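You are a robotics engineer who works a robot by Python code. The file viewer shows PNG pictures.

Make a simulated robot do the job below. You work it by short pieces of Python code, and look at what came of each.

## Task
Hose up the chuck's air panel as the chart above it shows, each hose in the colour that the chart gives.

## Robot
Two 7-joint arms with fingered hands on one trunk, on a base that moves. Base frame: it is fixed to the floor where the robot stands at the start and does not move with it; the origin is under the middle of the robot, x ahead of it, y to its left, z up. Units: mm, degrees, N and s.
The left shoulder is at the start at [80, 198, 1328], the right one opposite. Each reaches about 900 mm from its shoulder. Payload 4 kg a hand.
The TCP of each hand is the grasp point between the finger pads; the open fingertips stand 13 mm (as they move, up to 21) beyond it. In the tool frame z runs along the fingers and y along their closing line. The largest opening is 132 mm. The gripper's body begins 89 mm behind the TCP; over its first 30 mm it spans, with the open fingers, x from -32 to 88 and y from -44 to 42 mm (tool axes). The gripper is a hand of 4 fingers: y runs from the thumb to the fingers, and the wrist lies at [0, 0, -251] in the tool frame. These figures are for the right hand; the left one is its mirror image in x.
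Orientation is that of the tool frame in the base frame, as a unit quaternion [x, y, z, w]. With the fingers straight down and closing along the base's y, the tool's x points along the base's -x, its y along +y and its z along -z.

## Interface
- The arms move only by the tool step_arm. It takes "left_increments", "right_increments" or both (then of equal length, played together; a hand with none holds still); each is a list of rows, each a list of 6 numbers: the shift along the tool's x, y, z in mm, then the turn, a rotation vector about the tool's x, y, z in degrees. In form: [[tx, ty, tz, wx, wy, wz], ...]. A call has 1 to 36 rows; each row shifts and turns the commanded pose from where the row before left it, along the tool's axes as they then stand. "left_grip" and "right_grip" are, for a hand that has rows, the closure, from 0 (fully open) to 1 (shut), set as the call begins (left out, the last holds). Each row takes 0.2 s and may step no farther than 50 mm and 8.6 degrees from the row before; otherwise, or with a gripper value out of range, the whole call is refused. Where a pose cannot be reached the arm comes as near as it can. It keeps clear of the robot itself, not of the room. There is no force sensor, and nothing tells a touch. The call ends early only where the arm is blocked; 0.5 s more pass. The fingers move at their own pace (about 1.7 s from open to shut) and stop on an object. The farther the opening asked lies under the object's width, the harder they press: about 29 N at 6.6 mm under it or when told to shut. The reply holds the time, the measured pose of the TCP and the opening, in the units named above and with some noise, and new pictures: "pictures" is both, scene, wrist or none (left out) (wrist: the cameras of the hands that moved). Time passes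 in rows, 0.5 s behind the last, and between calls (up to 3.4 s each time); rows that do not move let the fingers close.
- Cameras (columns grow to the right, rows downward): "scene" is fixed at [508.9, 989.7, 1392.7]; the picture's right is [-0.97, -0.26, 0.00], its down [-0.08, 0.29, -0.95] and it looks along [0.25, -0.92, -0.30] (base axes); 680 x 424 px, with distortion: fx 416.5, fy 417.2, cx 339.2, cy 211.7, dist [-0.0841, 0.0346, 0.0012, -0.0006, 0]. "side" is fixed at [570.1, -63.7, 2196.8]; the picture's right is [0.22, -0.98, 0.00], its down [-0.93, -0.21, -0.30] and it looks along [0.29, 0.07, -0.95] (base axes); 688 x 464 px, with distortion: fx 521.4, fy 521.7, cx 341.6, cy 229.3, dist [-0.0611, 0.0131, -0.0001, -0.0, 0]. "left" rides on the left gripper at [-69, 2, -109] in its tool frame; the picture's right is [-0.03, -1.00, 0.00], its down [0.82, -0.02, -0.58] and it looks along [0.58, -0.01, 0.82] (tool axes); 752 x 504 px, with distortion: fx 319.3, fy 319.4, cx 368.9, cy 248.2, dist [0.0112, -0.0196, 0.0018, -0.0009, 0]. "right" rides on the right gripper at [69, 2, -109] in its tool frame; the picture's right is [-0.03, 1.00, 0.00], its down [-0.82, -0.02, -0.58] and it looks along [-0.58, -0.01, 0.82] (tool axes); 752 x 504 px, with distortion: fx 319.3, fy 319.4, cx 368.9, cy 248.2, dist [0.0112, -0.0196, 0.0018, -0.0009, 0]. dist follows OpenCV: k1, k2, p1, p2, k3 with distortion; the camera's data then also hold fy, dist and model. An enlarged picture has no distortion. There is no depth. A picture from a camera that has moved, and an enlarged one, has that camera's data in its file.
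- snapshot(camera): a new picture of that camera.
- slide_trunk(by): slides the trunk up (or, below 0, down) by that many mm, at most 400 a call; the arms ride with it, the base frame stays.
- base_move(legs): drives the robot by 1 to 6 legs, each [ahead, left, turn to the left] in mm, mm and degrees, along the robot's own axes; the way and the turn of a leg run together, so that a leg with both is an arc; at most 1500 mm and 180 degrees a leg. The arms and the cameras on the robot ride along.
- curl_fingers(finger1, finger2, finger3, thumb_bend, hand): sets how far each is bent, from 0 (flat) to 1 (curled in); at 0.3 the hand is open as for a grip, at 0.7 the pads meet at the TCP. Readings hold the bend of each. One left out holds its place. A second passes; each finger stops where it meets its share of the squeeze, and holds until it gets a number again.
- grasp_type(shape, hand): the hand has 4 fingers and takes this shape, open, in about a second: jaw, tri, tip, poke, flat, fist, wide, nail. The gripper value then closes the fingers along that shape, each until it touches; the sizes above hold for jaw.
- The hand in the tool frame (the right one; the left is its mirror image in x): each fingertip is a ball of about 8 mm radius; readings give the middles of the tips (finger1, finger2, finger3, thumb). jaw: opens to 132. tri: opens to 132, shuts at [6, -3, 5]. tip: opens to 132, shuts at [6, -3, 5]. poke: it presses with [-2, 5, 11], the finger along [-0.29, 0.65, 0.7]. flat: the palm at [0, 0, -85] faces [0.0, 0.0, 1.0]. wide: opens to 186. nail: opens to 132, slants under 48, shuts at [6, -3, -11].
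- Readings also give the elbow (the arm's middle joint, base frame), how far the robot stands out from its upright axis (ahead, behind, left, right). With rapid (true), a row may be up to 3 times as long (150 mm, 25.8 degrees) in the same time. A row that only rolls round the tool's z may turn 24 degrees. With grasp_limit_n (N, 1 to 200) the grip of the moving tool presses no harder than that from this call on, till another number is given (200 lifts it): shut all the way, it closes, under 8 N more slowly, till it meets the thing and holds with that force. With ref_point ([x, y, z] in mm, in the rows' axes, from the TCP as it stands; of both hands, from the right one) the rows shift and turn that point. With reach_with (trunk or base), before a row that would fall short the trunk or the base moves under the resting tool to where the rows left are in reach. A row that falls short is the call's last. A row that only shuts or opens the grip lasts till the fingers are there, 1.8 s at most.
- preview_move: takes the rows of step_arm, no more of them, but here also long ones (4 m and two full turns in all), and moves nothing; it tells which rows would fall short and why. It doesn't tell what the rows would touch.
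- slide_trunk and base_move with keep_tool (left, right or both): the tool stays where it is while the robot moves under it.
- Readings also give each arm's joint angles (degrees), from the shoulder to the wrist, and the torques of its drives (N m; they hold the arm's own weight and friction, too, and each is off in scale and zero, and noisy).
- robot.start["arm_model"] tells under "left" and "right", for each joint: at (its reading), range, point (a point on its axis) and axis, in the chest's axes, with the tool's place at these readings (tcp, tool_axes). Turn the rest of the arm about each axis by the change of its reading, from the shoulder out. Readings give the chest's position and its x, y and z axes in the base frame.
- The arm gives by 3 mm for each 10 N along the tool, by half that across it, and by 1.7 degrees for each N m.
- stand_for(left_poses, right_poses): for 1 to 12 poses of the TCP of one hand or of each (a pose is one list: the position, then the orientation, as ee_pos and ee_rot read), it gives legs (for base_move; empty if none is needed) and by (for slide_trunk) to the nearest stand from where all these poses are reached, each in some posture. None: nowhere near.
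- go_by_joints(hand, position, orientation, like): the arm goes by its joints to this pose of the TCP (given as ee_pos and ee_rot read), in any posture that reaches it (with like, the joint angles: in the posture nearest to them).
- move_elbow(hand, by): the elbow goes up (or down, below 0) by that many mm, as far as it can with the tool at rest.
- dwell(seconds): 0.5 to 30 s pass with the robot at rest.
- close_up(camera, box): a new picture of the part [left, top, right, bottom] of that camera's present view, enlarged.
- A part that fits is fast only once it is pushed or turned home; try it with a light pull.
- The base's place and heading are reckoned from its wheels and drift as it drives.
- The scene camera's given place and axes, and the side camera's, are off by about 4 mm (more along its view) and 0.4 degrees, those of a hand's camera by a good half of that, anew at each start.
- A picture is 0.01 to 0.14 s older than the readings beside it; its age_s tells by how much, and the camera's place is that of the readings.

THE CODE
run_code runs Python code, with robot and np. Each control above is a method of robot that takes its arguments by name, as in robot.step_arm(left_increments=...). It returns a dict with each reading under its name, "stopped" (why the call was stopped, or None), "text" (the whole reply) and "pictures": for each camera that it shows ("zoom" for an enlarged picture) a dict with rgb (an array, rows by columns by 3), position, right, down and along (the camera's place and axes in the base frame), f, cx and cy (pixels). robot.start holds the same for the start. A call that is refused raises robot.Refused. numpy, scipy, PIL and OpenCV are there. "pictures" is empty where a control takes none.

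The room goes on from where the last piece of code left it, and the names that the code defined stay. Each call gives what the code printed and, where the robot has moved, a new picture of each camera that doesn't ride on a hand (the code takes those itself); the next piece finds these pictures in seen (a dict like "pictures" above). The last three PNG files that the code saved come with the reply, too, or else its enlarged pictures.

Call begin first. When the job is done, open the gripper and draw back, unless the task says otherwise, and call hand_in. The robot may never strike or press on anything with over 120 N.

Request:
begin()

```text
The code runs in /workdir/runs/start0.
time_s: 0.0
left_ee_pos: [462.0, 258.8, 987.0]
left_ee_rot: [0.001, 1.0, 0.001, 0.001]
left_width: 131.9
left_shape: jaw
left_bend: [0.3, 0.3, 0.3, 0.3]
left_fingertips: [[-18.4, 74.0, 5.5], [17.8, 73.8, 4.9], [18.0, -74.7, 5.0], [-18.2, -74.3, 4.6]]
left_joint angles: [9.0, -27.5, 95.2, 46.1, 62.0, -150.3, 142.9]
left_joint torques: [0.54, 7.63, 13.54, 5.68, -0.11, -0.12, 0.0]
left_elbow: [172.0, 211.5, 1149.2]
right_ee_pos: [367.5, -126.2, 986.6]
right_ee_rot: [0.0, 1.0, 0.0, -0.001]
right_width: 132.0
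right_shape: jaw
right_bend: [0.3, 0.3, 0.3, 0.3]
right_fingertips: [[17.8, 73.2, 4.5], [-18.2, 74.5, 4.8], [-17.7, -74.0, 4.6], [17.8, -73.9, 5.2]]
right_joint angles: [-14.0, -52.0, 95.1, 74.9, 105.8, 163.9, 29.8]
right_joint torques: [0.69, 4.1, 11.42, 6.16, -0.01, -0.05, 0.01]
right_elbow: [87.9, -193.9, 1125.7]
trunk travel left (down, up): [-738.0, 102.0]
robot x, y, heading: [1.4, -1.0, -0.2]
stands out: [557.0, 275.0, 342.0, 295.0]
chest position: [1.3, -0.4, 1328.0]
chest axes: [[1.0, 0.0, -0.0013], [0.0, 1.0, -0.0002], [0.0013, 0.0002, 1.0]]
at 0 s; pictures: scene, side
```

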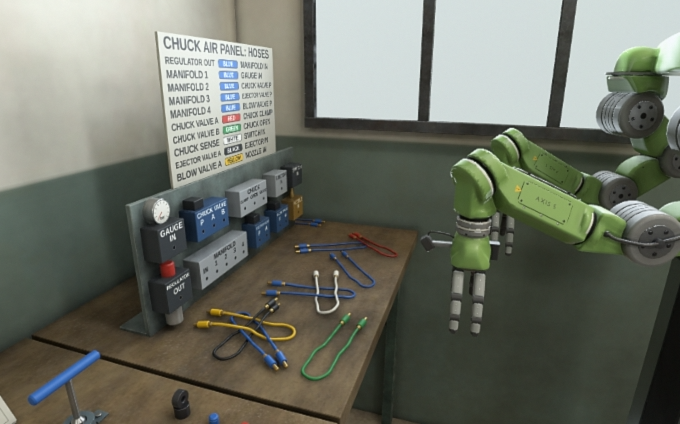

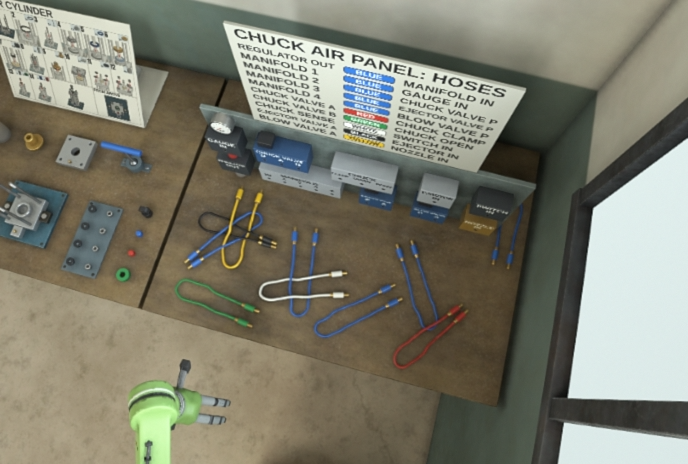

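```python
import numpy as np, json
from PIL import Image
print(robot.start.keys())
print(robot.start["arm_model"])
def save(p,name):
    Image.fromarray(p['rgb']).save(name)
r=robot.close_up(camera='scene',box=[140,20,300,200]); save(r['pictures']['zoom'],'a.png'); print(r['text'])
r=robot.close_up(camera='scene',box=[110,150,330,340]); save(r['pictures']['zoom'],'b.png')
r=robot.close_up(camera='side',box=[160,90,550,400]); save(r['pictures']['zoom'],'c.png')
print({k:(v if k!='rgb' else v.shape) for k,v in r['pictures']['zoom'].items()})
```

```text
dict_keys(['stopped', 'text', 'time_s', 'left_ee_pos', 'left_ee_rot', 'left_width', 'left_shape', 'left_bend', 'left_fingertips', 'left_joint angles', 'left_joint torques', 'left_elbow', 'right_ee_pos', 'right_ee_rot', 'right_width', 'right_shape', 'right_bend', 'right_fingertips', 'right_joint angles', 'right_joint torques', 'right_elbow', 'trunk travel left (down, up)', 'robot x, y, heading', 'stands out', 'chest position', 'chest axes', 'pictures', 'arm_model'])
{'left': {'at': [9.04, -27.54, 95.19, 46.14, 61.96, -150.29, 142.91], 'range': [[-107.0, 107.0], [-66.0, 124.0], [-26.0, 95.0], [2.0, 147.0], [-164.0, 164.0], [-164.0, 164.0], [-172.0, 172.0]], 'point': [[78.1, 197.2, 100.3], [78.2, 197.2, 0.3], [1.7, 185.1, -148.7], [168.7, 211.6, -179.1], [271.3, 227.9, -172.5], [458.7, 257.8, -88.6], [458.9, 257.9, -158.6]], 'axis': [[-0.0013, -0.0002, 1.0], [0.1571, -0.9876, 0.0], [0.1571, -0.9876, 0.0], [0.1571, -0.9876, 0.0], [-0.9032, -0.1437, -0.4044], [-0.6931, -0.5224, 0.4967], [-0.0033, -0.0022, 1.0]], 'slides': [False, False, False, False, False, False, False], 'tcp': [459.5, 258.3, -340.0], 'tool_axes': [[-1.0, 0.0013, -0.0033], [0.0013, 1.0, 0.0022], [0.0033, 0.0022, -1.0]]}, 'right': {'at': [-14.0, -52.03, 95.13,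 74.94, 105.81, 163.87, 29.81], 'range': [[-107.0, 107.0], [-66.0, 124.0], [-26.0, 95.0], [2.0, 147.0], [-164.0, 164.0], [-164.0, 164.0], [-172.0, 172.0]], 'point': [[78.1, -197.8, 100.2], [78.2, -197.8, 0.2], [-50.1, -229.8, -103.3], [86.9, -195.7, -201.1], [186.9, -170.7, -186.9], [364.5, -126.4, -89.1], [364.6, -126.4, -159.1]], 'axis': [[0.0013, 0.0002, -1.0], [0.2419, -0.9703, 0.0001], [0.2419, -0.9703, 0.0001], [0.2419, -0.9703, 0.0001], [0.8558, 0.2135, 0.4712], [0.7519, 0.4306, -0.4992], [0.0012, 0.0001, -1.0]], 'slides': [False, False, False, False, False, False, False], 'tcp': [364.8, -126.4, -340.5], 'tool_axes': [[-1.0, 0.0, -0.0012], [0.0, 1.0, 0.0001], [0.0012, 0.0001, -1.0]]}}
2.27 times; it has an f, cx and cy of its own
{'position': array([ 570.1,  -63.7, 2196.8]), 'right': array([ 0.2163, -0.9763,  0.    ]), 'down': array([-0.9309, -0.2062, -0.3016]), 'along': array([ 0.2944,  0.0652, -0.9534]), 'f': 760.2, 'cx': 323.7, 'cy': 205.7, 'age_s': 0.049, 'rgb': (459, 688, 3)}
at 0 s; pictures: a.png, b.png, c.png
```

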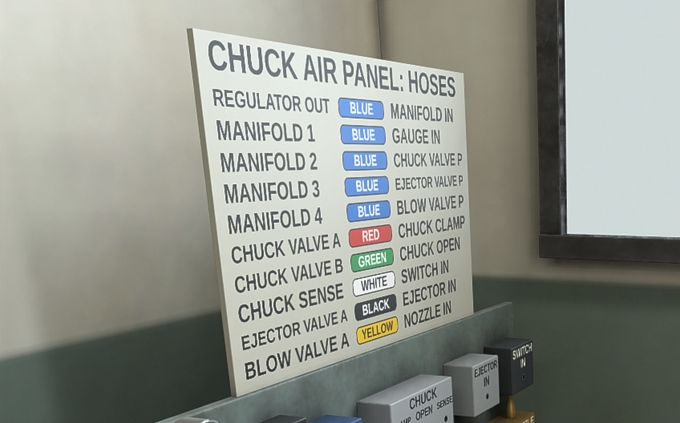

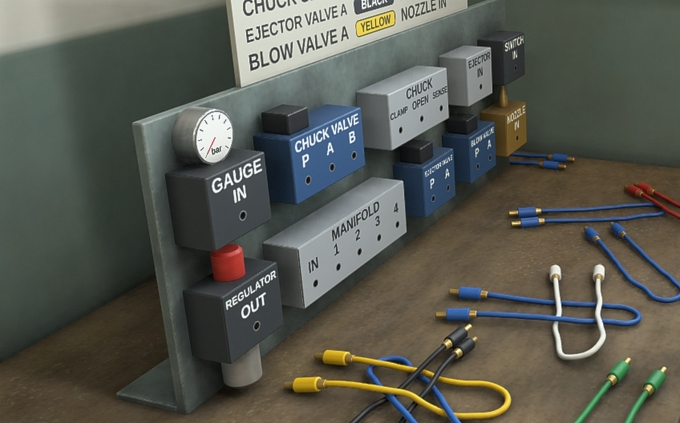

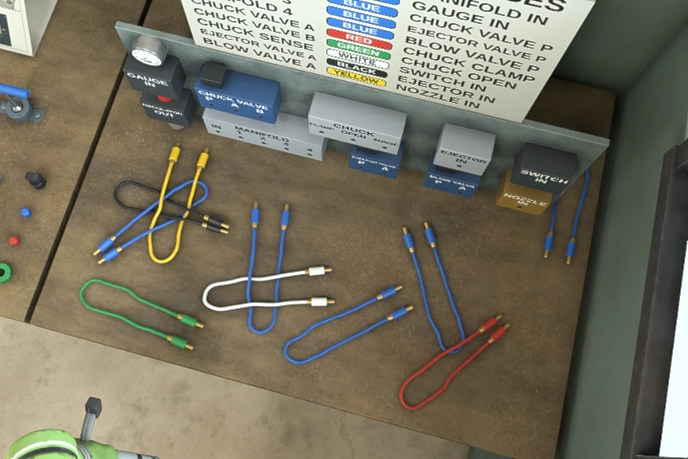

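```python
import cv2, pickle
from scipy.spatial.transform import Rotation as Rot
P={}
def cu(cam,box,name):
    r=robot.close_up(camera=cam,box=box); p=r['pictures']['zoom']; P[name]=p; save(p,name+'.png'); return p
cu('side',[165,180,295,280],'a')
cu('side',[235,215,415,345],'b')
cu('side',[380,180,540,380],'c')
print({k:(v if k!='rgb' else v.shape) for k,v in robot.start['pictures']['scene'].items()})
print(robot.start['text'])
```

```text
{'position': array([ 508.9,  989.7, 1392.7]), 'right': array([-0.9657, -0.2597,  0.    ]), 'down': array([-0.0771,  0.2868, -0.9549]), 'along': array([ 0.248 , -0.9221, -0.297 ]), 'f': 416.5, 'cx': 339.2, 'cy': 211.7, 'fy': 417.2, 'dist': array([-0.0841,  0.0346,  0.0012, -0.0006,  0.    ]), 'model': 'radial', 'age_s': 0.053, 'rgb': (424, 680, 3)}
time_s: 0.0
left_ee_pos: [462.0, 258.8, 987.0]
left_ee_rot: [0.001, 1.0, 0.001, 0.001]
left_width: 131.9
left_shape: jaw
left_bend: [0.3, 0.3, 0.3, 0.3]
left_fingertips: [[-18.4, 74.0, 5.5], [17.8, 73.8, 4.9], [18.0, -74.7, 5.0], [-18.2, -74.3, 4.6]]
left_joint angles: [9.0, -27.5, 95.2, 46.1, 62.0, -150.3, 142.9]
left_joint torques: [0.54, 7.63, 13.54, 5.68, -0.11, -0.12, 0.0]
left_elbow: [172.0, 211.5, 1149.2]
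right_ee_pos: [367.5, -126.2, 986.6]
right_ee_rot: [0.0, 1.0, 0.0, -0.001]
right_width: 132.0
right_shape: jaw
right_bend: [0.3, 0.3, 0.3, 0.3]
right_fingertips: [[17.8, 73.2, 4.5], [-18.2, 74.5, 4.8], [-17.7, -74.0, 4.6], [17.8, -73.9, 5.2]]
right_joint angles: [-14.0, -52.0, 95.1, 74.9, 105.8, 163.9, 29.8]
right_joint torques: [0.69, 4.1, 11.42, 6.16, -0.01, -0.05, 0.01]
right_elbow: [87.9, -193.9, 1125.7]
trunk travel left (down, up): [-738.0, 102.0]
robot x, y, heading: [1.4, -1.0, -0.2]
stands out: [557.0, 275.0, 342.0, 295.0]
chest position: [1.3, -0.4, 1328.0]
chest axes: [[1.0, 0.0, -0.0013], [0.0, 1.0, -0.0002], [0.0013, 0.0002, 1.0]]
at 0 s; pictures: a.png, b.png, c.png
```

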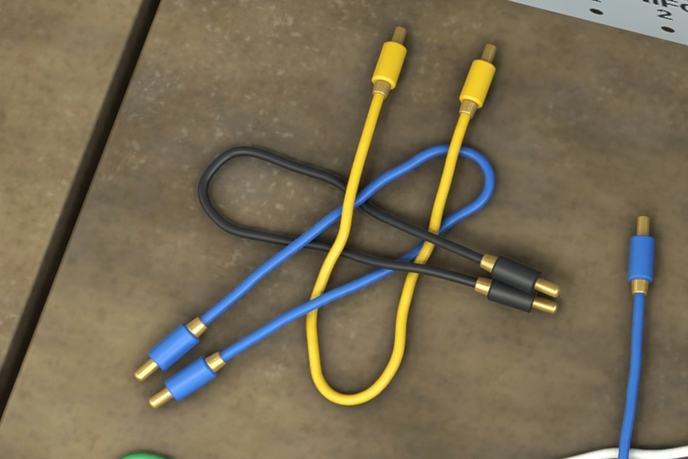

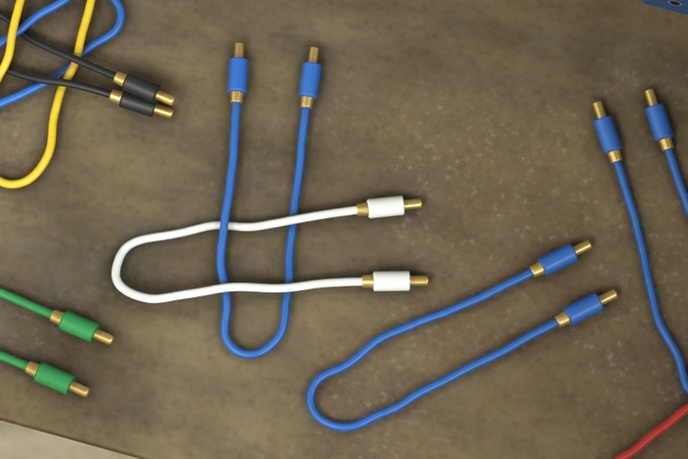

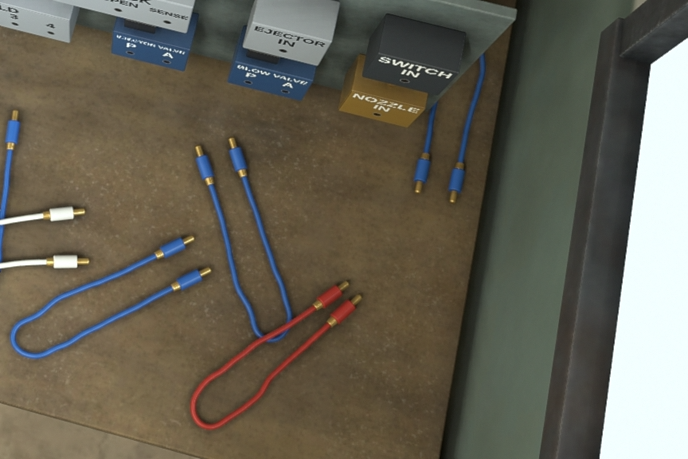

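```python
def ray(p,uv):
    u,v=uv
    fx=p['f']; fy=p.get('fy',fx)
    if 'dist' in p and p['dist'] is not None:
        K=np.array([[fx,0,p['cx']],[0,fy,p['cy']],[0,0,1.]])
        x,y=cv2.undistortPoints(np.array([[[u,v]]],float),K,np.array(p['dist'],float))[0,0]
    else:
        x=(u-p['cx'])/fx; y=(v-p['cy'])/fy
    d=np.array(p['along'])+x*np.array(p['right'])+y*np.array(p['down'])
    return np.array(p['position'],float), d/np.linalg.norm(d)
def proj(p,X):
    X=np.atleast_2d(np.array(X,float))-np.array(p['position'])
    R=np.array([p['right'],p['down'],p['along']])
    c=np.linalg.solve(R.T,X.T).T
    fx=p['f']; fy=p.get('fy',fx)
    K=np.array([[fx,0,p['cx']],[0,fy,p['cy']],[0,0,1.]])
    d=np.array(p['dist'],float) if 'dist' in p and p['dist'] is not None else np.zeros(5)
    uv,_=cv2.projectPoints(c,np.zeros(3),np.zeros(3),K,d)
    return uv.reshape(-1,2).squeeze()
def tri(*obs):
    A=np.zeros((3,3)); b=np.zeros(3); rs=[]
    for p,uv in obs:
        o,d=ray(p,uv); M=np.eye(3)-np.outer(d,d); A+=M; b+=M@o; rs.append((o,d))
    X=np.linalg.solve(A,b)
    err=[np.linalg.norm(np.cross(X-o,d)) for o,d in rs]
    return X,np.round(err,1)
def onplane(p,uv,n=(0,0,1),c=0):
    o,d=ray(p,uv); n=np.array(n,float); t=(c-n@o)/(n@d); return o+t*d
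np.set_printoptions(precision=1,suppress=True,linewidth=160)
S=cu('scene',[110,150,330,340],'s1'); D=cu('side',[160,90,550,400],'d1')
print('yellow1',tri((S,(305,384)),(D,(175,155))))
print('yellow2',tri((S,(336,358)),(D,(203,160))))
print('white',tri((S,(556,272)),(D,(317,271))))
print('white',tri((S,(599,272)),(D,(319,302))))
print('blue',tri((S,(469,293)),(D,(286,218))))
print('green',tri((S,(617,373)),(D,(188,321))))
print('gauge port',tri((S,(243,217)),(D,(146,93))))
S2=cu('scene',[135,205,255,325],'s2')
S3=cu('scene',[215,160,315,260],'s3')
D2=cu('side',[195,110,355,210],'d2')
```

```text
yellow1 (array([1004.5,  311.2,  894.2]), array([4.2, 4.2]))
yellow2 (array([1004.3,  257.9,  893.3]), array([6.2, 6.2]))
white (array([845. ,   9.2, 896. ]), array([7.4, 7.4]))
white (array([792.9,  -5.8, 895.3]), array([7.1, 7.1]))
blue (array([929.2,  84.5, 892.8]), array([6.4, 6.4]))
green (array([713.8, 207.2, 891.1]), array([6.1, 6.1]))
gauge port (array([1035.4,  332.4, 1078.2]), array([4.8, 4.8]))
at 0 s; pictures: s2.png, s3.png, d2.png
```

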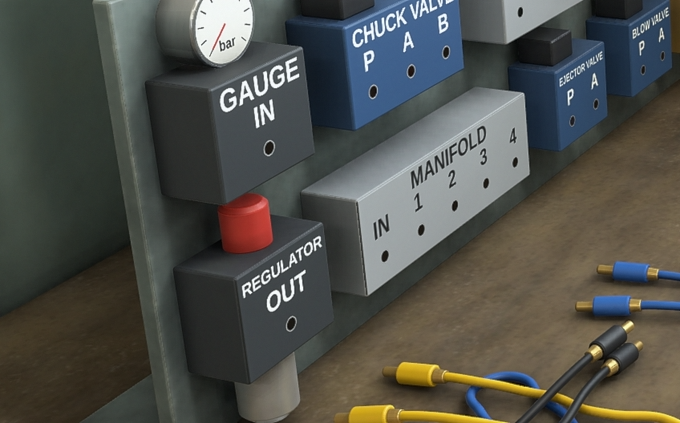

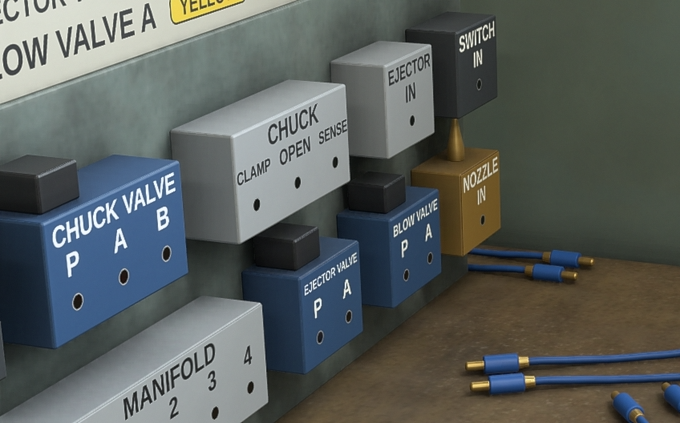

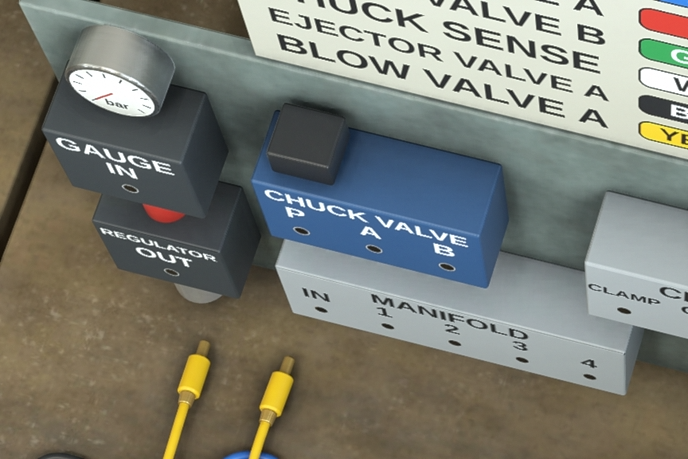

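```python
def snap(cam,name=None):
    r=robot.snapshot(camera=cam); p=r['pictures'][cam]
    if name: P[name]=p; save(p,name+'.png')
    return p
def brief(r,h):
    print(r['stopped'],{k:r[k] for k in r if k.startswith(h+'_') and 'torq' not in k})
def montage(ps,name,cols=2,scale=1.0):
    ims=[p['rgb'] if isinstance(p,dict) else p for p in ps]
    H=max(i.shape[0] for i in ims); W=max(i.shape[1] for i in ims)
    rows=(len(ims)+cols-1)//cols
    M=np.zeros((rows*H,cols*W,3),np.uint8)
    for k,i in enumerate(ims): M[(k//cols)*H:(k//cols)*H+i.shape[0],(k%cols)*W:(k%cols)*W+i.shape[1]]=i
    if scale!=1: M=cv2.resize(M,None,fx=scale,fy=scale,interpolation=cv2.INTER_AREA)
    Image.fromarray(M).save(name+'.png')
def cuq(cam,box): return robot.close_up(camera=cam,box=[int(round(b)) for b in box])['pictures']['zoom']
Z=[[0]*6]
ims=[];ims2=[]
for sh in ['jaw','tri','tip','nail']:
    r=robot.grasp_type(shape=sh,hand='left'); 
    r=robot.step_arm(left_increments=Z,left_grip=0.85); brief(r,'left')
    ims.append(snap('left')); ims2.append(cuq('scene',[410,240,530,345]))
montage(ims,'a'); montage(ims2,'b')
```

```text
None {'left_ee_pos': [460.9, 258.5, 988.2], 'left_ee_rot': [0.001, 1.0, 0.001, 0.001], 'left_width': 19.8, 'left_shape': 'jaw', 'left_bend': [0.64, 0.64, 0.64, 0.64], 'left_fingertips': [[-17.7, 17.6, 5.1], [17.4, 17.9, 5.0], [17.9, -17.9, 4.3], [-18.0, -18.7, 5.0]], 'left_joint angles': [9.0, -27.8, 95.5, 46.1, 62.1, -150.4, 143.1], 'left_elbow': [172.0, 211.5, 1149.2]}
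None {'left_ee_pos': [460.9, 258.5, 988.3], 'left_ee_rot': [0.001, 1.0, 0.001, 0.001], 'left_width': 16.2, 'left_shape': 'tri', 'left_bend': [0.67, 0.67, 0.67, 0.65], 'left_fingertips': [[-18.4, 13.0, 3.7], [17.9, 12.5, 3.7], [17.9, -12.9, 3.5], [-18.1, -15.7, 5.7]], 'left_joint angles': [9.0, -27.8, 95.5, 46.0, 62.1, -150.4, 143.1], 'left_elbow': [172.0, 211.5, 1149.2]}
None {'left_ee_pos': [460.9, 258.5, 988.3], 'left_ee_rot': [0.001, 1.0, 0.001, 0.001], 'left_width': 17.5, 'left_shape': 'tip', 'left_bend': [0.68, 0.68, 0.68, 0.64], 'left_fingertips': [[-18.4, 12.0, 4.2], [17.9, 12.3, 3.9], [18.4, -13.1, 4.4], [-18.1, -14.8, 3.9]], 'left_joint angles': [9.0, -27.8, 95.5, 46.0, 62.1, -150.4, 143.1], 'left_elbow': [172.0, 211.5, 1149.2]}
None {'left_ee_pos': [460.9, 258.5, 988.3], 'left_ee_rot': [0.001, 1.0, 0.001, 0.001], 'left_width': 18.9, 'left_shape': 'nail', 'left_bend': [0.7, 0.7, 0.7, 0.54], 'left_fingertips': [[-18.0, 16.8, -11.1], [18.2, 16.8, -11.5], [17.7, -17.0, -10.4], [-17.9, -17.5, -10.8]], 'left_joint angles': [9.0, -27.8, 95.5, 46.0, 62.1, -150.4, 143.1], 'left_elbow': [172.0, 211.5, 1149.2]}
at 14 s; pictures: scene, side, a.png, b.png
```

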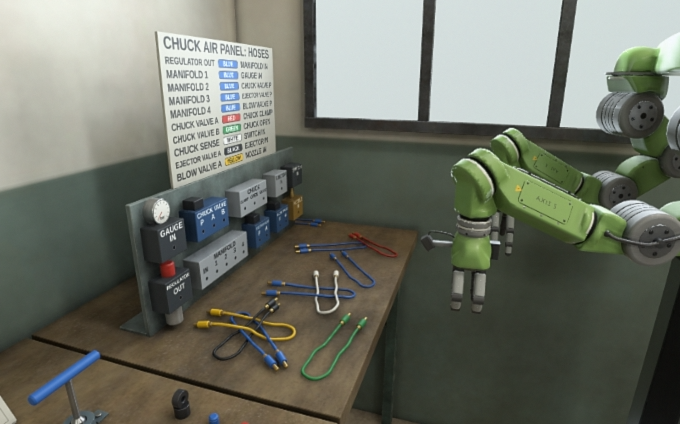

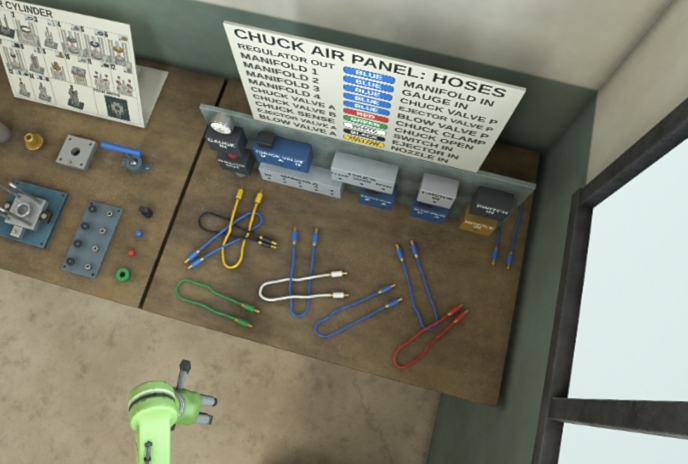

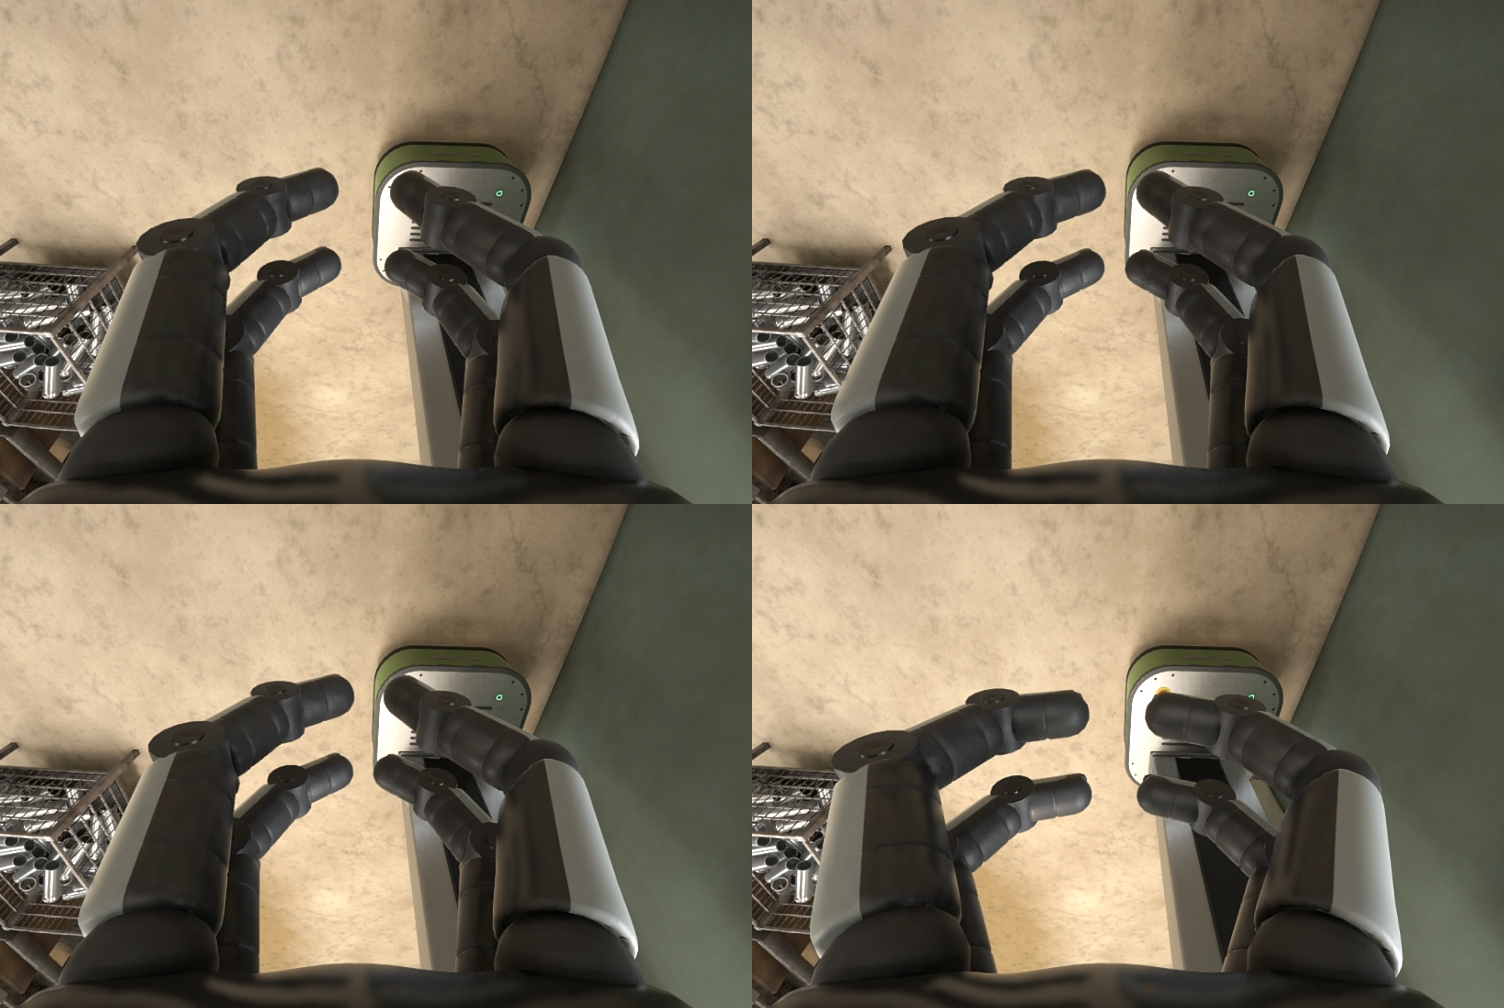

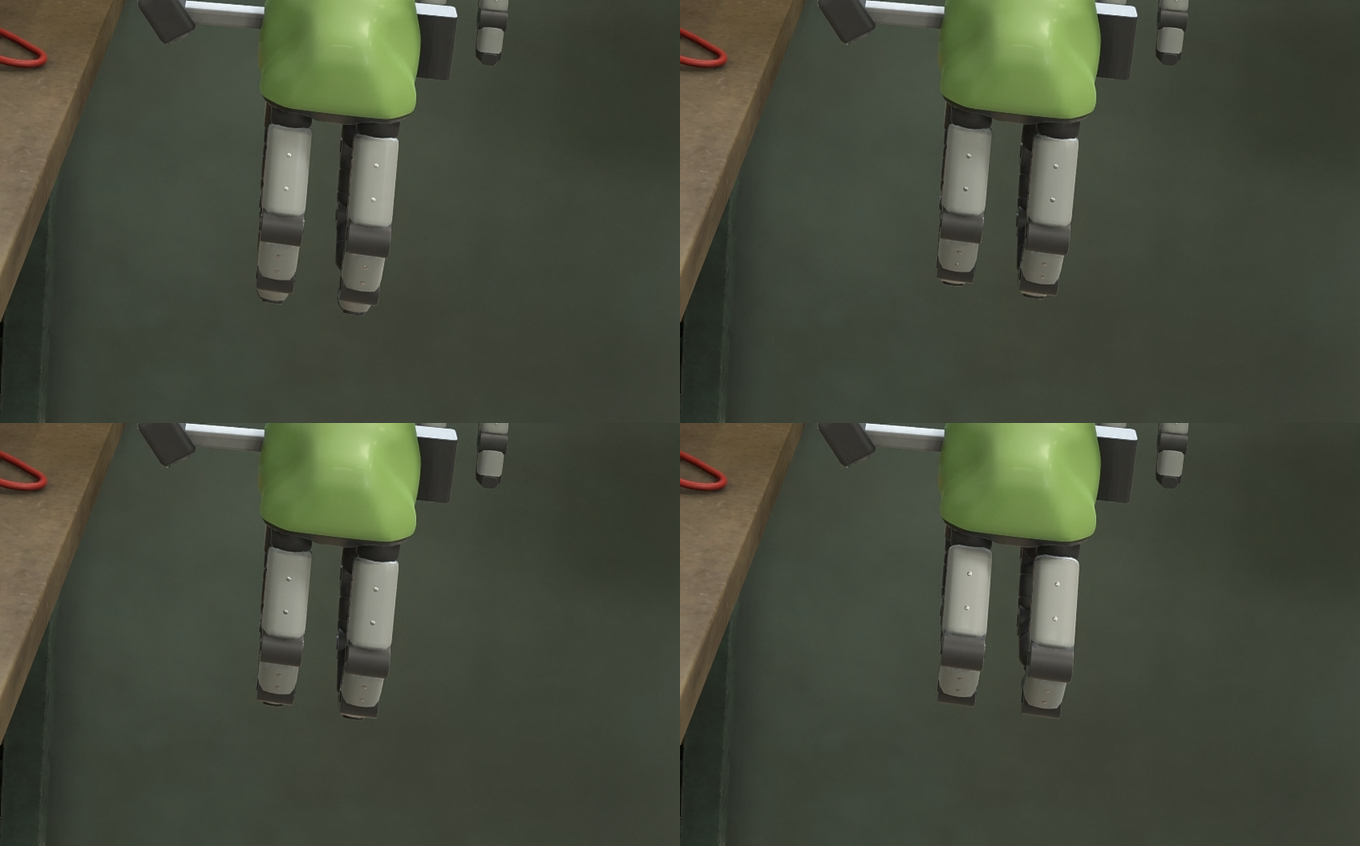

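```python
r=robot.grasp_type(shape='jaw',hand='left')
sd=seen['side']; sc=seen['scene']
zt=886
for n,uv in [('front left corner',(142,308)),('front right',(498,405)),('back right',(543,150)),('back left',(226,76))]:
    print(n,onplane(sd,uv,c=zt))
def plen(p,pts,z=890):
    X=np.array([onplane(p,q,c=z) for q in pts]); return np.linalg.norm(np.diff(X,axis=0),axis=1).sum(), X[0],X[-1]
print('yellow',plen(P['a'],[(378,98),(350,200),(340,245),(314,300),(315,370),(330,397),(355,400),(392,372),(405,290),(432,235),(465,118)]))
print('blueP',plen(P['a'],[(205,320),(290,250),(360,197),(410,163),(450,149),(480,157),(490,180),(480,203),(400,263),(310,305),(222,356)]))
print('black',plen(P['a'],[(482,260),(380,213),(335,180),(250,151),(220,160),(203,190),(215,220),(250,234),(340,252),(476,283)]))
print('blueM',plen(P['b'],[(236,104),(222,240),(227,335),(247,355),(275,342),(286,305),(293,220),(305,108)]))
print('white',plen(P['b'],[(356,210),(260,227),(210,226),(130,243),(116,270),(130,293),(160,298),(225,288),(290,288),(362,282)]))
print('blueR',plen(P['b'],[(531,272),(380,338),(350,364),(318,380),(311,402),(330,425),(360,424),(440,384),(556,322)]))
print('blueRR',plen(P['c'],[(211,185),(235,280),(258,335),(275,341),(289,318),(272,260),(245,177)]))
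print('red',plen(P['c'],[(314,309),(260,343),(200,388),(194,410),(208,427),(245,408),(270,378),(329,325)]))
print(onplane(P['c'],(422,172),c=893),onplane(P['c'],(457,180),c=893))
p=snap('left','a1'); p=snap('right','a2')
cu('scene',[400,150,540,340],'a3')
```

```text
front left corner [660.4 475.9 886. ]
front right [ 623.1 -438.   886. ]
back right [1324.1 -474.4  886. ]
back left [1361.7  458.9  886. ]
yellow (np.float64(384.1142698190052), array([989.9, 316.3, 890. ]), array([988.8, 263.1, 890. ]))
blueP (np.float64(389.00096456744717), array([838.6, 375.3, 890. ]), array([820.4, 359.7, 890. ]))
black (np.float64(369.899471746984), array([907.2, 230.7, 890. ]), array([893.2, 230.4, 890. ]))
blueM (np.float64(388.6720269832633), array([906.1, 137.4, 890. ]), array([914.2,  86.7, 890. ]))
white (np.float64(375.51275056021973), array([847.1,  32.5, 890. ]), array([796.5,  16.4, 890. ]))
blueR (np.float64(387.34774630601623), array([ 829.9, -100.9,  890. ]), array([ 798.3, -125.5,  890. ]))
blueRR (np.float64(390.201917706605), array([ 923.4, -146.9,  890. ]), array([ 941.1, -183.1,  890. ]))
red (np.float64(377.26256178145866), array([ 809.6, -283.4,  890. ]), array([ 795.8, -302.2,  890. ]))
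[ 989.6 -378.8  893. ] [ 988.9 -418.8  893. ]
at 15 s; pictures: scene, side, a1.png, a2.png, a3.png
```

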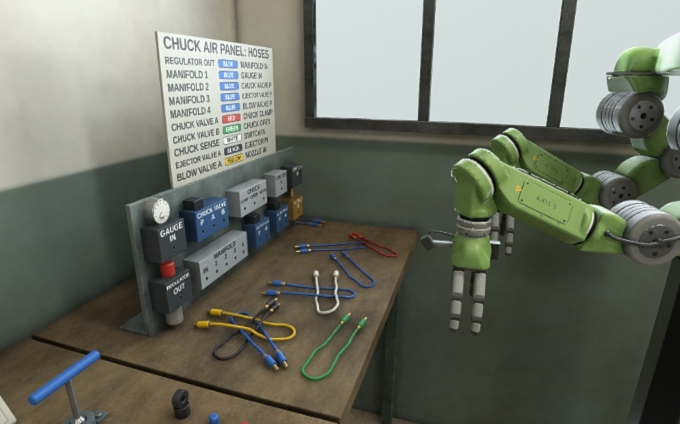

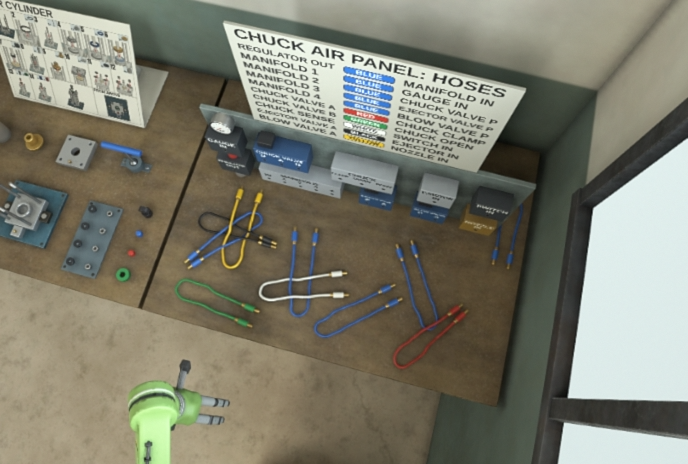

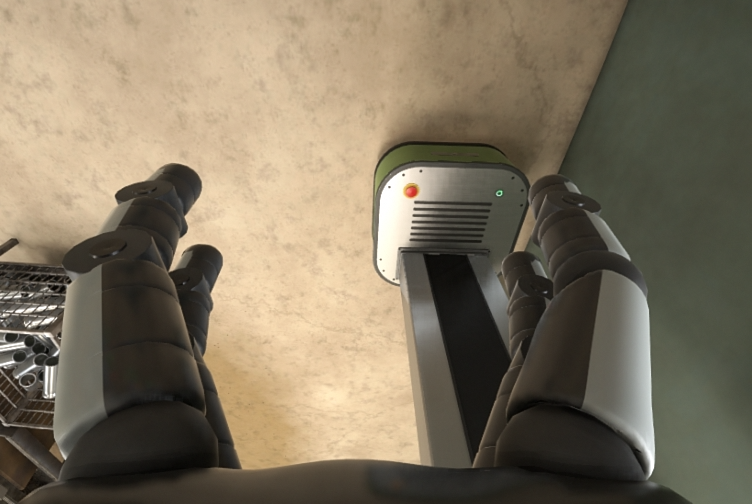

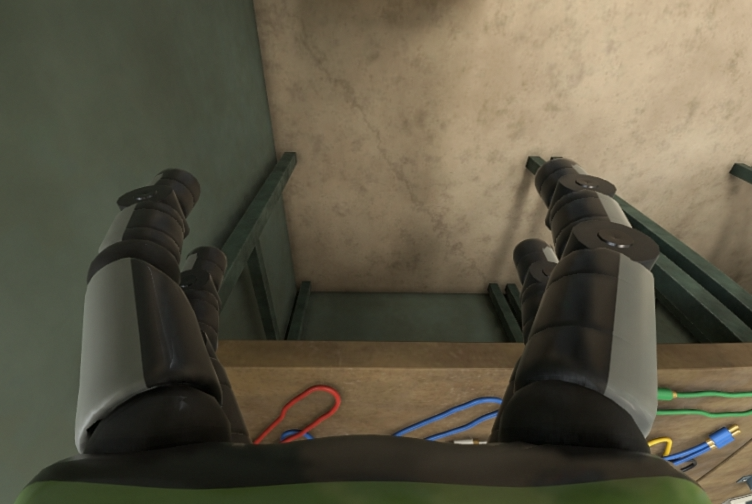

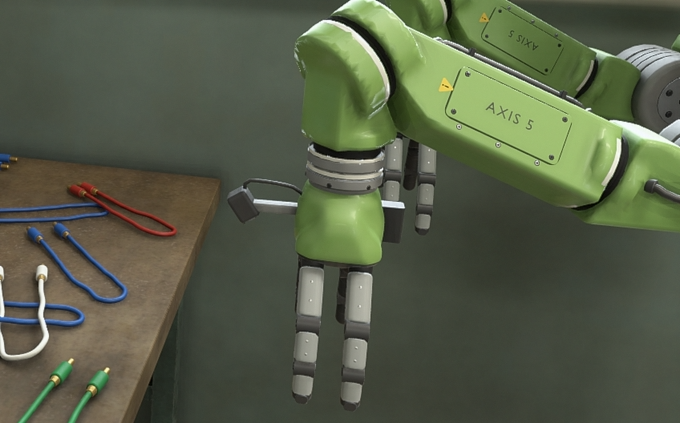

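```python
AM=robot.start['arm_model']
def fk(h,q,full=False):
    m=AM[h]; R=np.eye(3); t=np.zeros(3); pts=[]
    for i in range(7):
        a=np.array(m['axis'][i]); a=a/np.linalg.norm(a); p=np.array(m['point'][i])
        pts.append(R@p+t)
        Ri=Rot.from_rotvec(a*np.radians(q[i]-m['at'][i])).as_matrix(); ti=p-Ri@p
        t=R@ti+t; R=R@Ri
    out=(R@np.array(m['tcp'])+t, R@np.array(m['tool_axes']).T)
    return out+(pts,) if full else out
last={'r':r}
def rd(r): last['r']=r; return r
def pose(h,r=None):
    r=r or last['r']; return np.array(r[h+'_ee_pos'],float), Rot.from_quat(r[h+'_ee_rot']).as_matrix()
def Rz(a): return Rot.from_euler('z',a,degrees=True).as_matrix()
def Ry(a): return Rot.from_euler('y',a,degrees=True).as_matrix()
def Rx(a): return Rot.from_euler('x',a,degrees=True).as_matrix()
R0=np.diag([-1.,1,-1])
SG={'right':-1,'left':1}   # tool x sign of the "front" (side away from the camera)
def ori(h,head=0,tilt=0,roll=0):
    # front of the hand (away from the camera) points along heading; tilt>0: fingers lean forward
    B=R0 if h=='right' else Rz(180)@R0
    return Rz(head)@Rx(roll)@Ry(-tilt)@B
cmd={h:pose(h) for h in ['left','right']}
def rows_to(p0,Ra,p1,Rb,step=40,astep=7.5,nmin=1):
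    rv=Rot.from_matrix(Ra.T@Rb).as_rotvec(); ang=np.degrees(np.linalg.norm(rv))
    n=max(nmin,int(np.ceil(np.linalg.norm(p1-p0)/step)),int(np.ceil(ang/astep)))
    rows=[]; R=Ra.copy()
    for i in range(n):
        rows.append([float(x) for x in list(R.T@(p1-p0)/n)+list(np.degrees(rv)/n)])
        R=R@Rot.from_rotvec(rv/n).as_matrix()
    return rows
def sync(h): cmd[h]=pose(h)
def play(h,rows,grip=None,**kw):
    for i in range(0,len(rows),36):
        a={h+'_increments':rows[i:i+36]}
        if grip is not None and i==0: a[h+'_grip']=float(grip)
        r=rd(robot.step_arm(**a,**kw))
        if r['stopped']:
            print('STOPPED',r['stopped']); sync(h); return r
    return r
def move(h,p=None,R=None,step=40,astep=7.5,grip=None,nmin=1,**kw):
    p0,Ra=cmd[h]; p1=p0 if p is None else np.array(p,float); Rb=Ra if R is None else R
    cmd[h]=(p1,Rb)
    return play(h,rows_to(p0,Ra,p1,Rb,step,astep,nmin),grip,**kw)
def path(h,wps,step=40,astep=7.5,grip=None,**kw):
    rows=[]; p0,Ra=cmd[h]
    for w in wps:
        p1=p0 if w[0] is None else np.array(w[0],float); Rb=Ra if w[1] is None else w[1]
        rows+=rows_to(p0,Ra,p1,Rb,w[2] if len(w)>2 else step,astep); p0,Ra=p1,Rb
    cmd[h]=(p0,Ra); return play(h,rows,grip,**kw)
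def rel(h,d,**kw): return move(h,cmd[h][0]+np.array(d,float),**kw)
def st(h):
    r=last['r']; p,R=pose(h); c,Rc=cmd[h]
    print(h,'pos',p,'err',p-c,'rot err',np.degrees(Rot.from_matrix(R@Rc.T).as_rotvec()),'w',r[h+'_width'],'q',r[h+'_joint angles'],'elbow',r[h+'_elbow'])
from scipy.optimize import least_squares
def ik(h,p,R,q0,chest):
    lo,hi=np.array(AM[h]['range']).T
    def f(q):
        a,B=fk(h,q); return np.r_[(a+chest-p),200*Rot.from_matrix(B@R.T).as_rotvec(),0.01*(q-q0)]
    s=least_squares(f,np.clip(q0,lo+1,hi-1),bounds=(lo,hi)); return s.x,np.linalg.norm(s.fun[:6])
for h in ['left','right']:
  for seed in [[0,20,30,20,60,-120,0],[0,20,30,20,-60,120,0]]:
    for tgt in [(1000,330,975),(1000,330,1085),(1000,50,975),(900,200,895),(750,250,895)]:
        t=np.array(tgt,float); 
        if h=='right': t[1]*=-1
        q,e=ik(h,t,ori(h),np.array(seed,float),np.array([430,0,1400.]))
        print(h,t,q,round(e,1))
r=rd(robot.slide_trunk(by=90)); print(r['text'])
```

```text
left [1000.  330.  975.] [  15.1   15.9   40.6   49.5   50.1 -134.7  -55. ] 0.0
left [1000.  330. 1085.] [  15.1   16.3   60.5   38.9   67.  -156.1  -38.1] 0.0
left [1000.   50.  975.] [ -16.7   15.4   45.    43.6   47.8 -131.2  -25.5] 0.0
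left [900. 200. 895.] [   0.4  -11.7   44.    70.6   46.5 -129.2  -43.9] 0.0
left [750. 250. 895.] [  12.3  -36.3   38.6  103.2   49.7 -134.   -52.6] 0.0
left [1000.  330.  975.] [  30.   -18.2   95.     2.  -164.    72.7   27.1] 135.8
left [1000.  330. 1085.] [  33.    -7.5   95.     2.  -164.    90.2   24.6] 163.0
left [1000.   50.  975.] [  -2.   -18.1   95.     2.  -164.    72.3   59.2] 135.7
left [900. 200. 895.] [  17.8  -42.3   95.    16.9 -164.    67.3   38. ] 123.2
left [750. 250. 895.] [  39.   -66.    95.    36.2 -164.    71.9   14.3] 136.5
right [1000. -330.  975.] [  15.1   15.9   40.7   49.5   50.1 -134.7  -54.9] 0.0
right [1000. -330. 1085.] [  15.1   16.2   60.6   38.9   67.  -156.1  -38. ] 0.0
right [1000.  -50.  975.] [ -16.7   15.4   45.    43.6   47.8 -131.2  -25.5] 0.0
right [ 900. -200.  895.] [   0.3  -11.7   44.    70.6   46.5 -129.2  -43.8] 0.0
right [ 750. -250.  895.] [  12.2  -36.3   38.7  103.3   49.6 -134.   -52.5] 0.0
right [1000. -330.  975.] [  29.9  -18.2   95.     2.  -164.    72.7   27.2] 135.9
right [1000. -330. 1085.] [  32.9   -7.5   95.     2.  -164.    90.2   24.6] 163.1
right [1000.  -50.  975.] [  -2.1  -18.1   95.     2.  -164.    72.3   59.3] 135.8
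right [ 900. -200.  895.] [  17.7  -42.3   95.    16.9 -164.    67.3   38.1] 123.3
right [ 750. -250.  895.] [  38.9  -66.    95.    36.2 -164.    71.9   14.4] 136.6
time_s: 16.8
left_ee_pos: [461.9, 259.1, 1076.6]
left_ee_rot: [0.001, 1.0, 0.001, 0.0]
left_width: 131.2
left_shape: jaw
left_bend: [0.3, 0.3, 0.3, 0.31]
left_fingertips: [[-17.7, 74.4, 4.4], [18.2, 74.0, 4.8], [18.9, -74.2, 5.7], [-17.7, -73.7, 5.1]]
left_joint angles: [9.0, -27.7, 96.0, 45.7, 62.5, -150.9, 143.5]
left_joint torques: [0.98, 8.1, 13.58, 5.69, -0.04, -0.21, 0.05]
left_elbow: [172.9, 209.8, 1236.6]
right_ee_pos: [368.1, -126.0, 1075.5]
right_ee_rot: [0.0, 1.0, 0.0, -0.002]
right_width: 132.0
right_shape: jaw
right_bend: [0.3, 0.3, 0.3, 0.3]
right_fingertips: [[17.8, 73.2, 4.5], [-18.2, 74.5, 4.8], [-17.7, -74.0, 4.6], [17.8, -73.9, 5.2]]
right_joint angles: [-13.9, -52.2, 95.9, 74.4, 105.2, 164.5, 29.2]
right_joint torques: [0.5, 3.64, 11.67, 5.96, -0.1, 0.03, -0.03]
right_elbow: [89.8, -194.8, 1217.0]
trunk travel left (down, up): [-828.0, 12.0]
robot x, y, heading: [1.4, -1.0, -0.2]
stands out: [556.0, 275.0, 342.0, 295.0]
chest position: [1.9, 2.0, 1415.6]
chest axes: [[1.0, 0.0, -0.0013], [0.0, 1.0, -0.0002], [0.0013, 0.0002, 1.0]]
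at 17 s; pictures: scene, side
```

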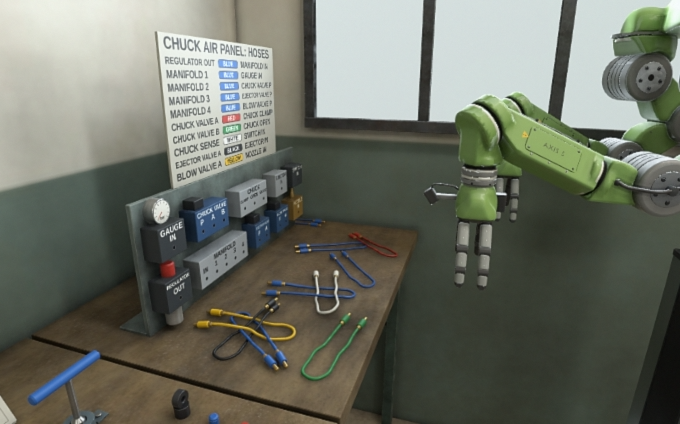

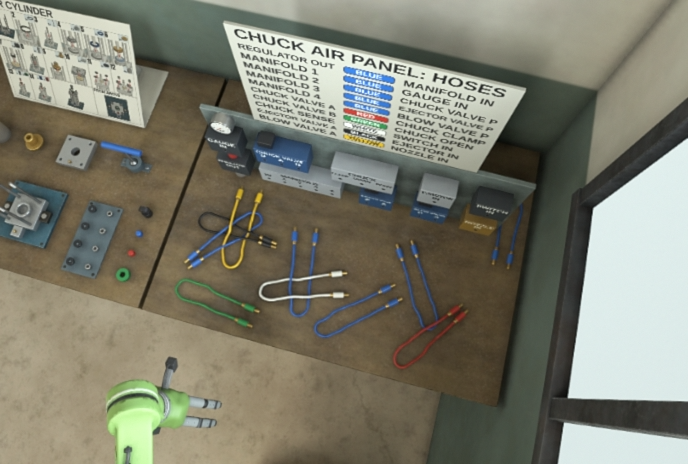

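```python
sync('left'); sync('right')
ims=[cuq('scene',[410,130,550,300])]
p0,R_=cmd['left']
r=move('left',R=Rz(-10)@R_); st('left')
```

```text
left pos [ 463.   259.1 1076.8] err [1.1 0.  0.2] rot err [-0.1  0.1  0.1] w 131.2 q [9.0, -26.1, 92.8, 49.0, 66.6, -155.7, 137.7] elbow [173.3, 214.6, 1229.9]
at 18 s; pictures: scene, side, 037_zoom.png
```

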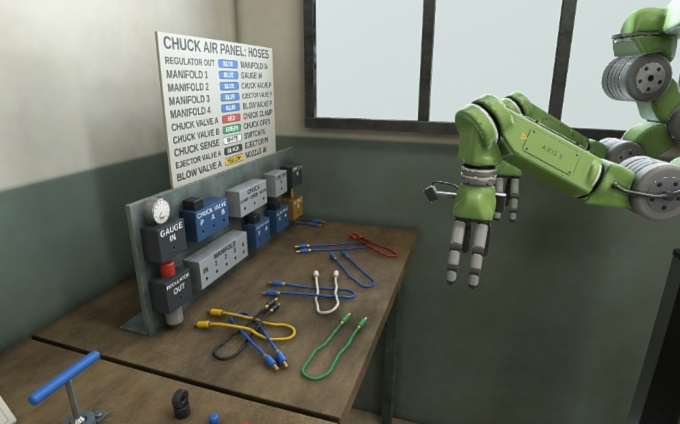

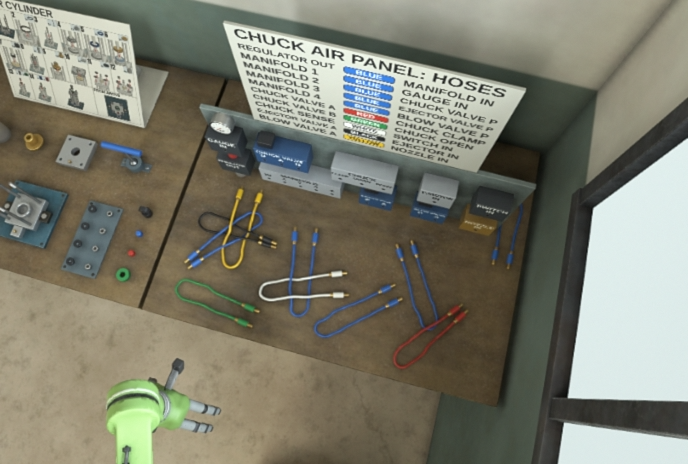

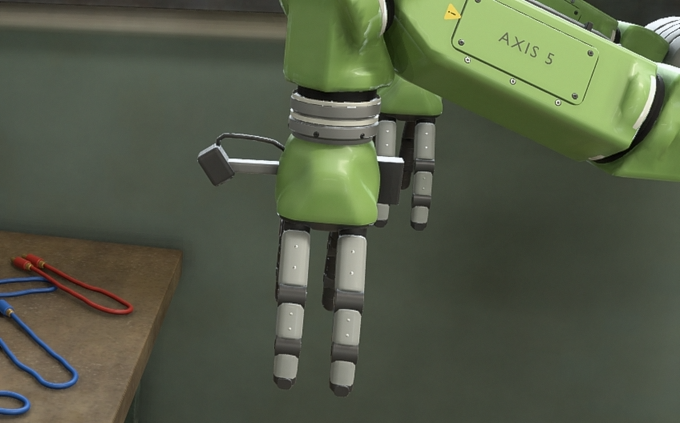

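```python
ims=[]
for a in [-45,-90,-135,-180]:
    r=move('left',R=Rz(a)@R_ if a>-180 else ori('left')); ims.append(cuq('scene',[410,130,550,300]))
st('left'); montage(ims,'a'); P['hand']=ims[-1]
```

```text
left pos [ 462.6  260.3 1077.5] err [0.7 1.2 0.9] rot err [-0.1  0.1 -0.1] w 131.2 q [9.2, -22.5, 82.6, 58.2, 75.4, -165.1, -23.9] elbow [180.1, 214.9, 1220.0]
at 24 s; pictures: scene, side, a.png
```

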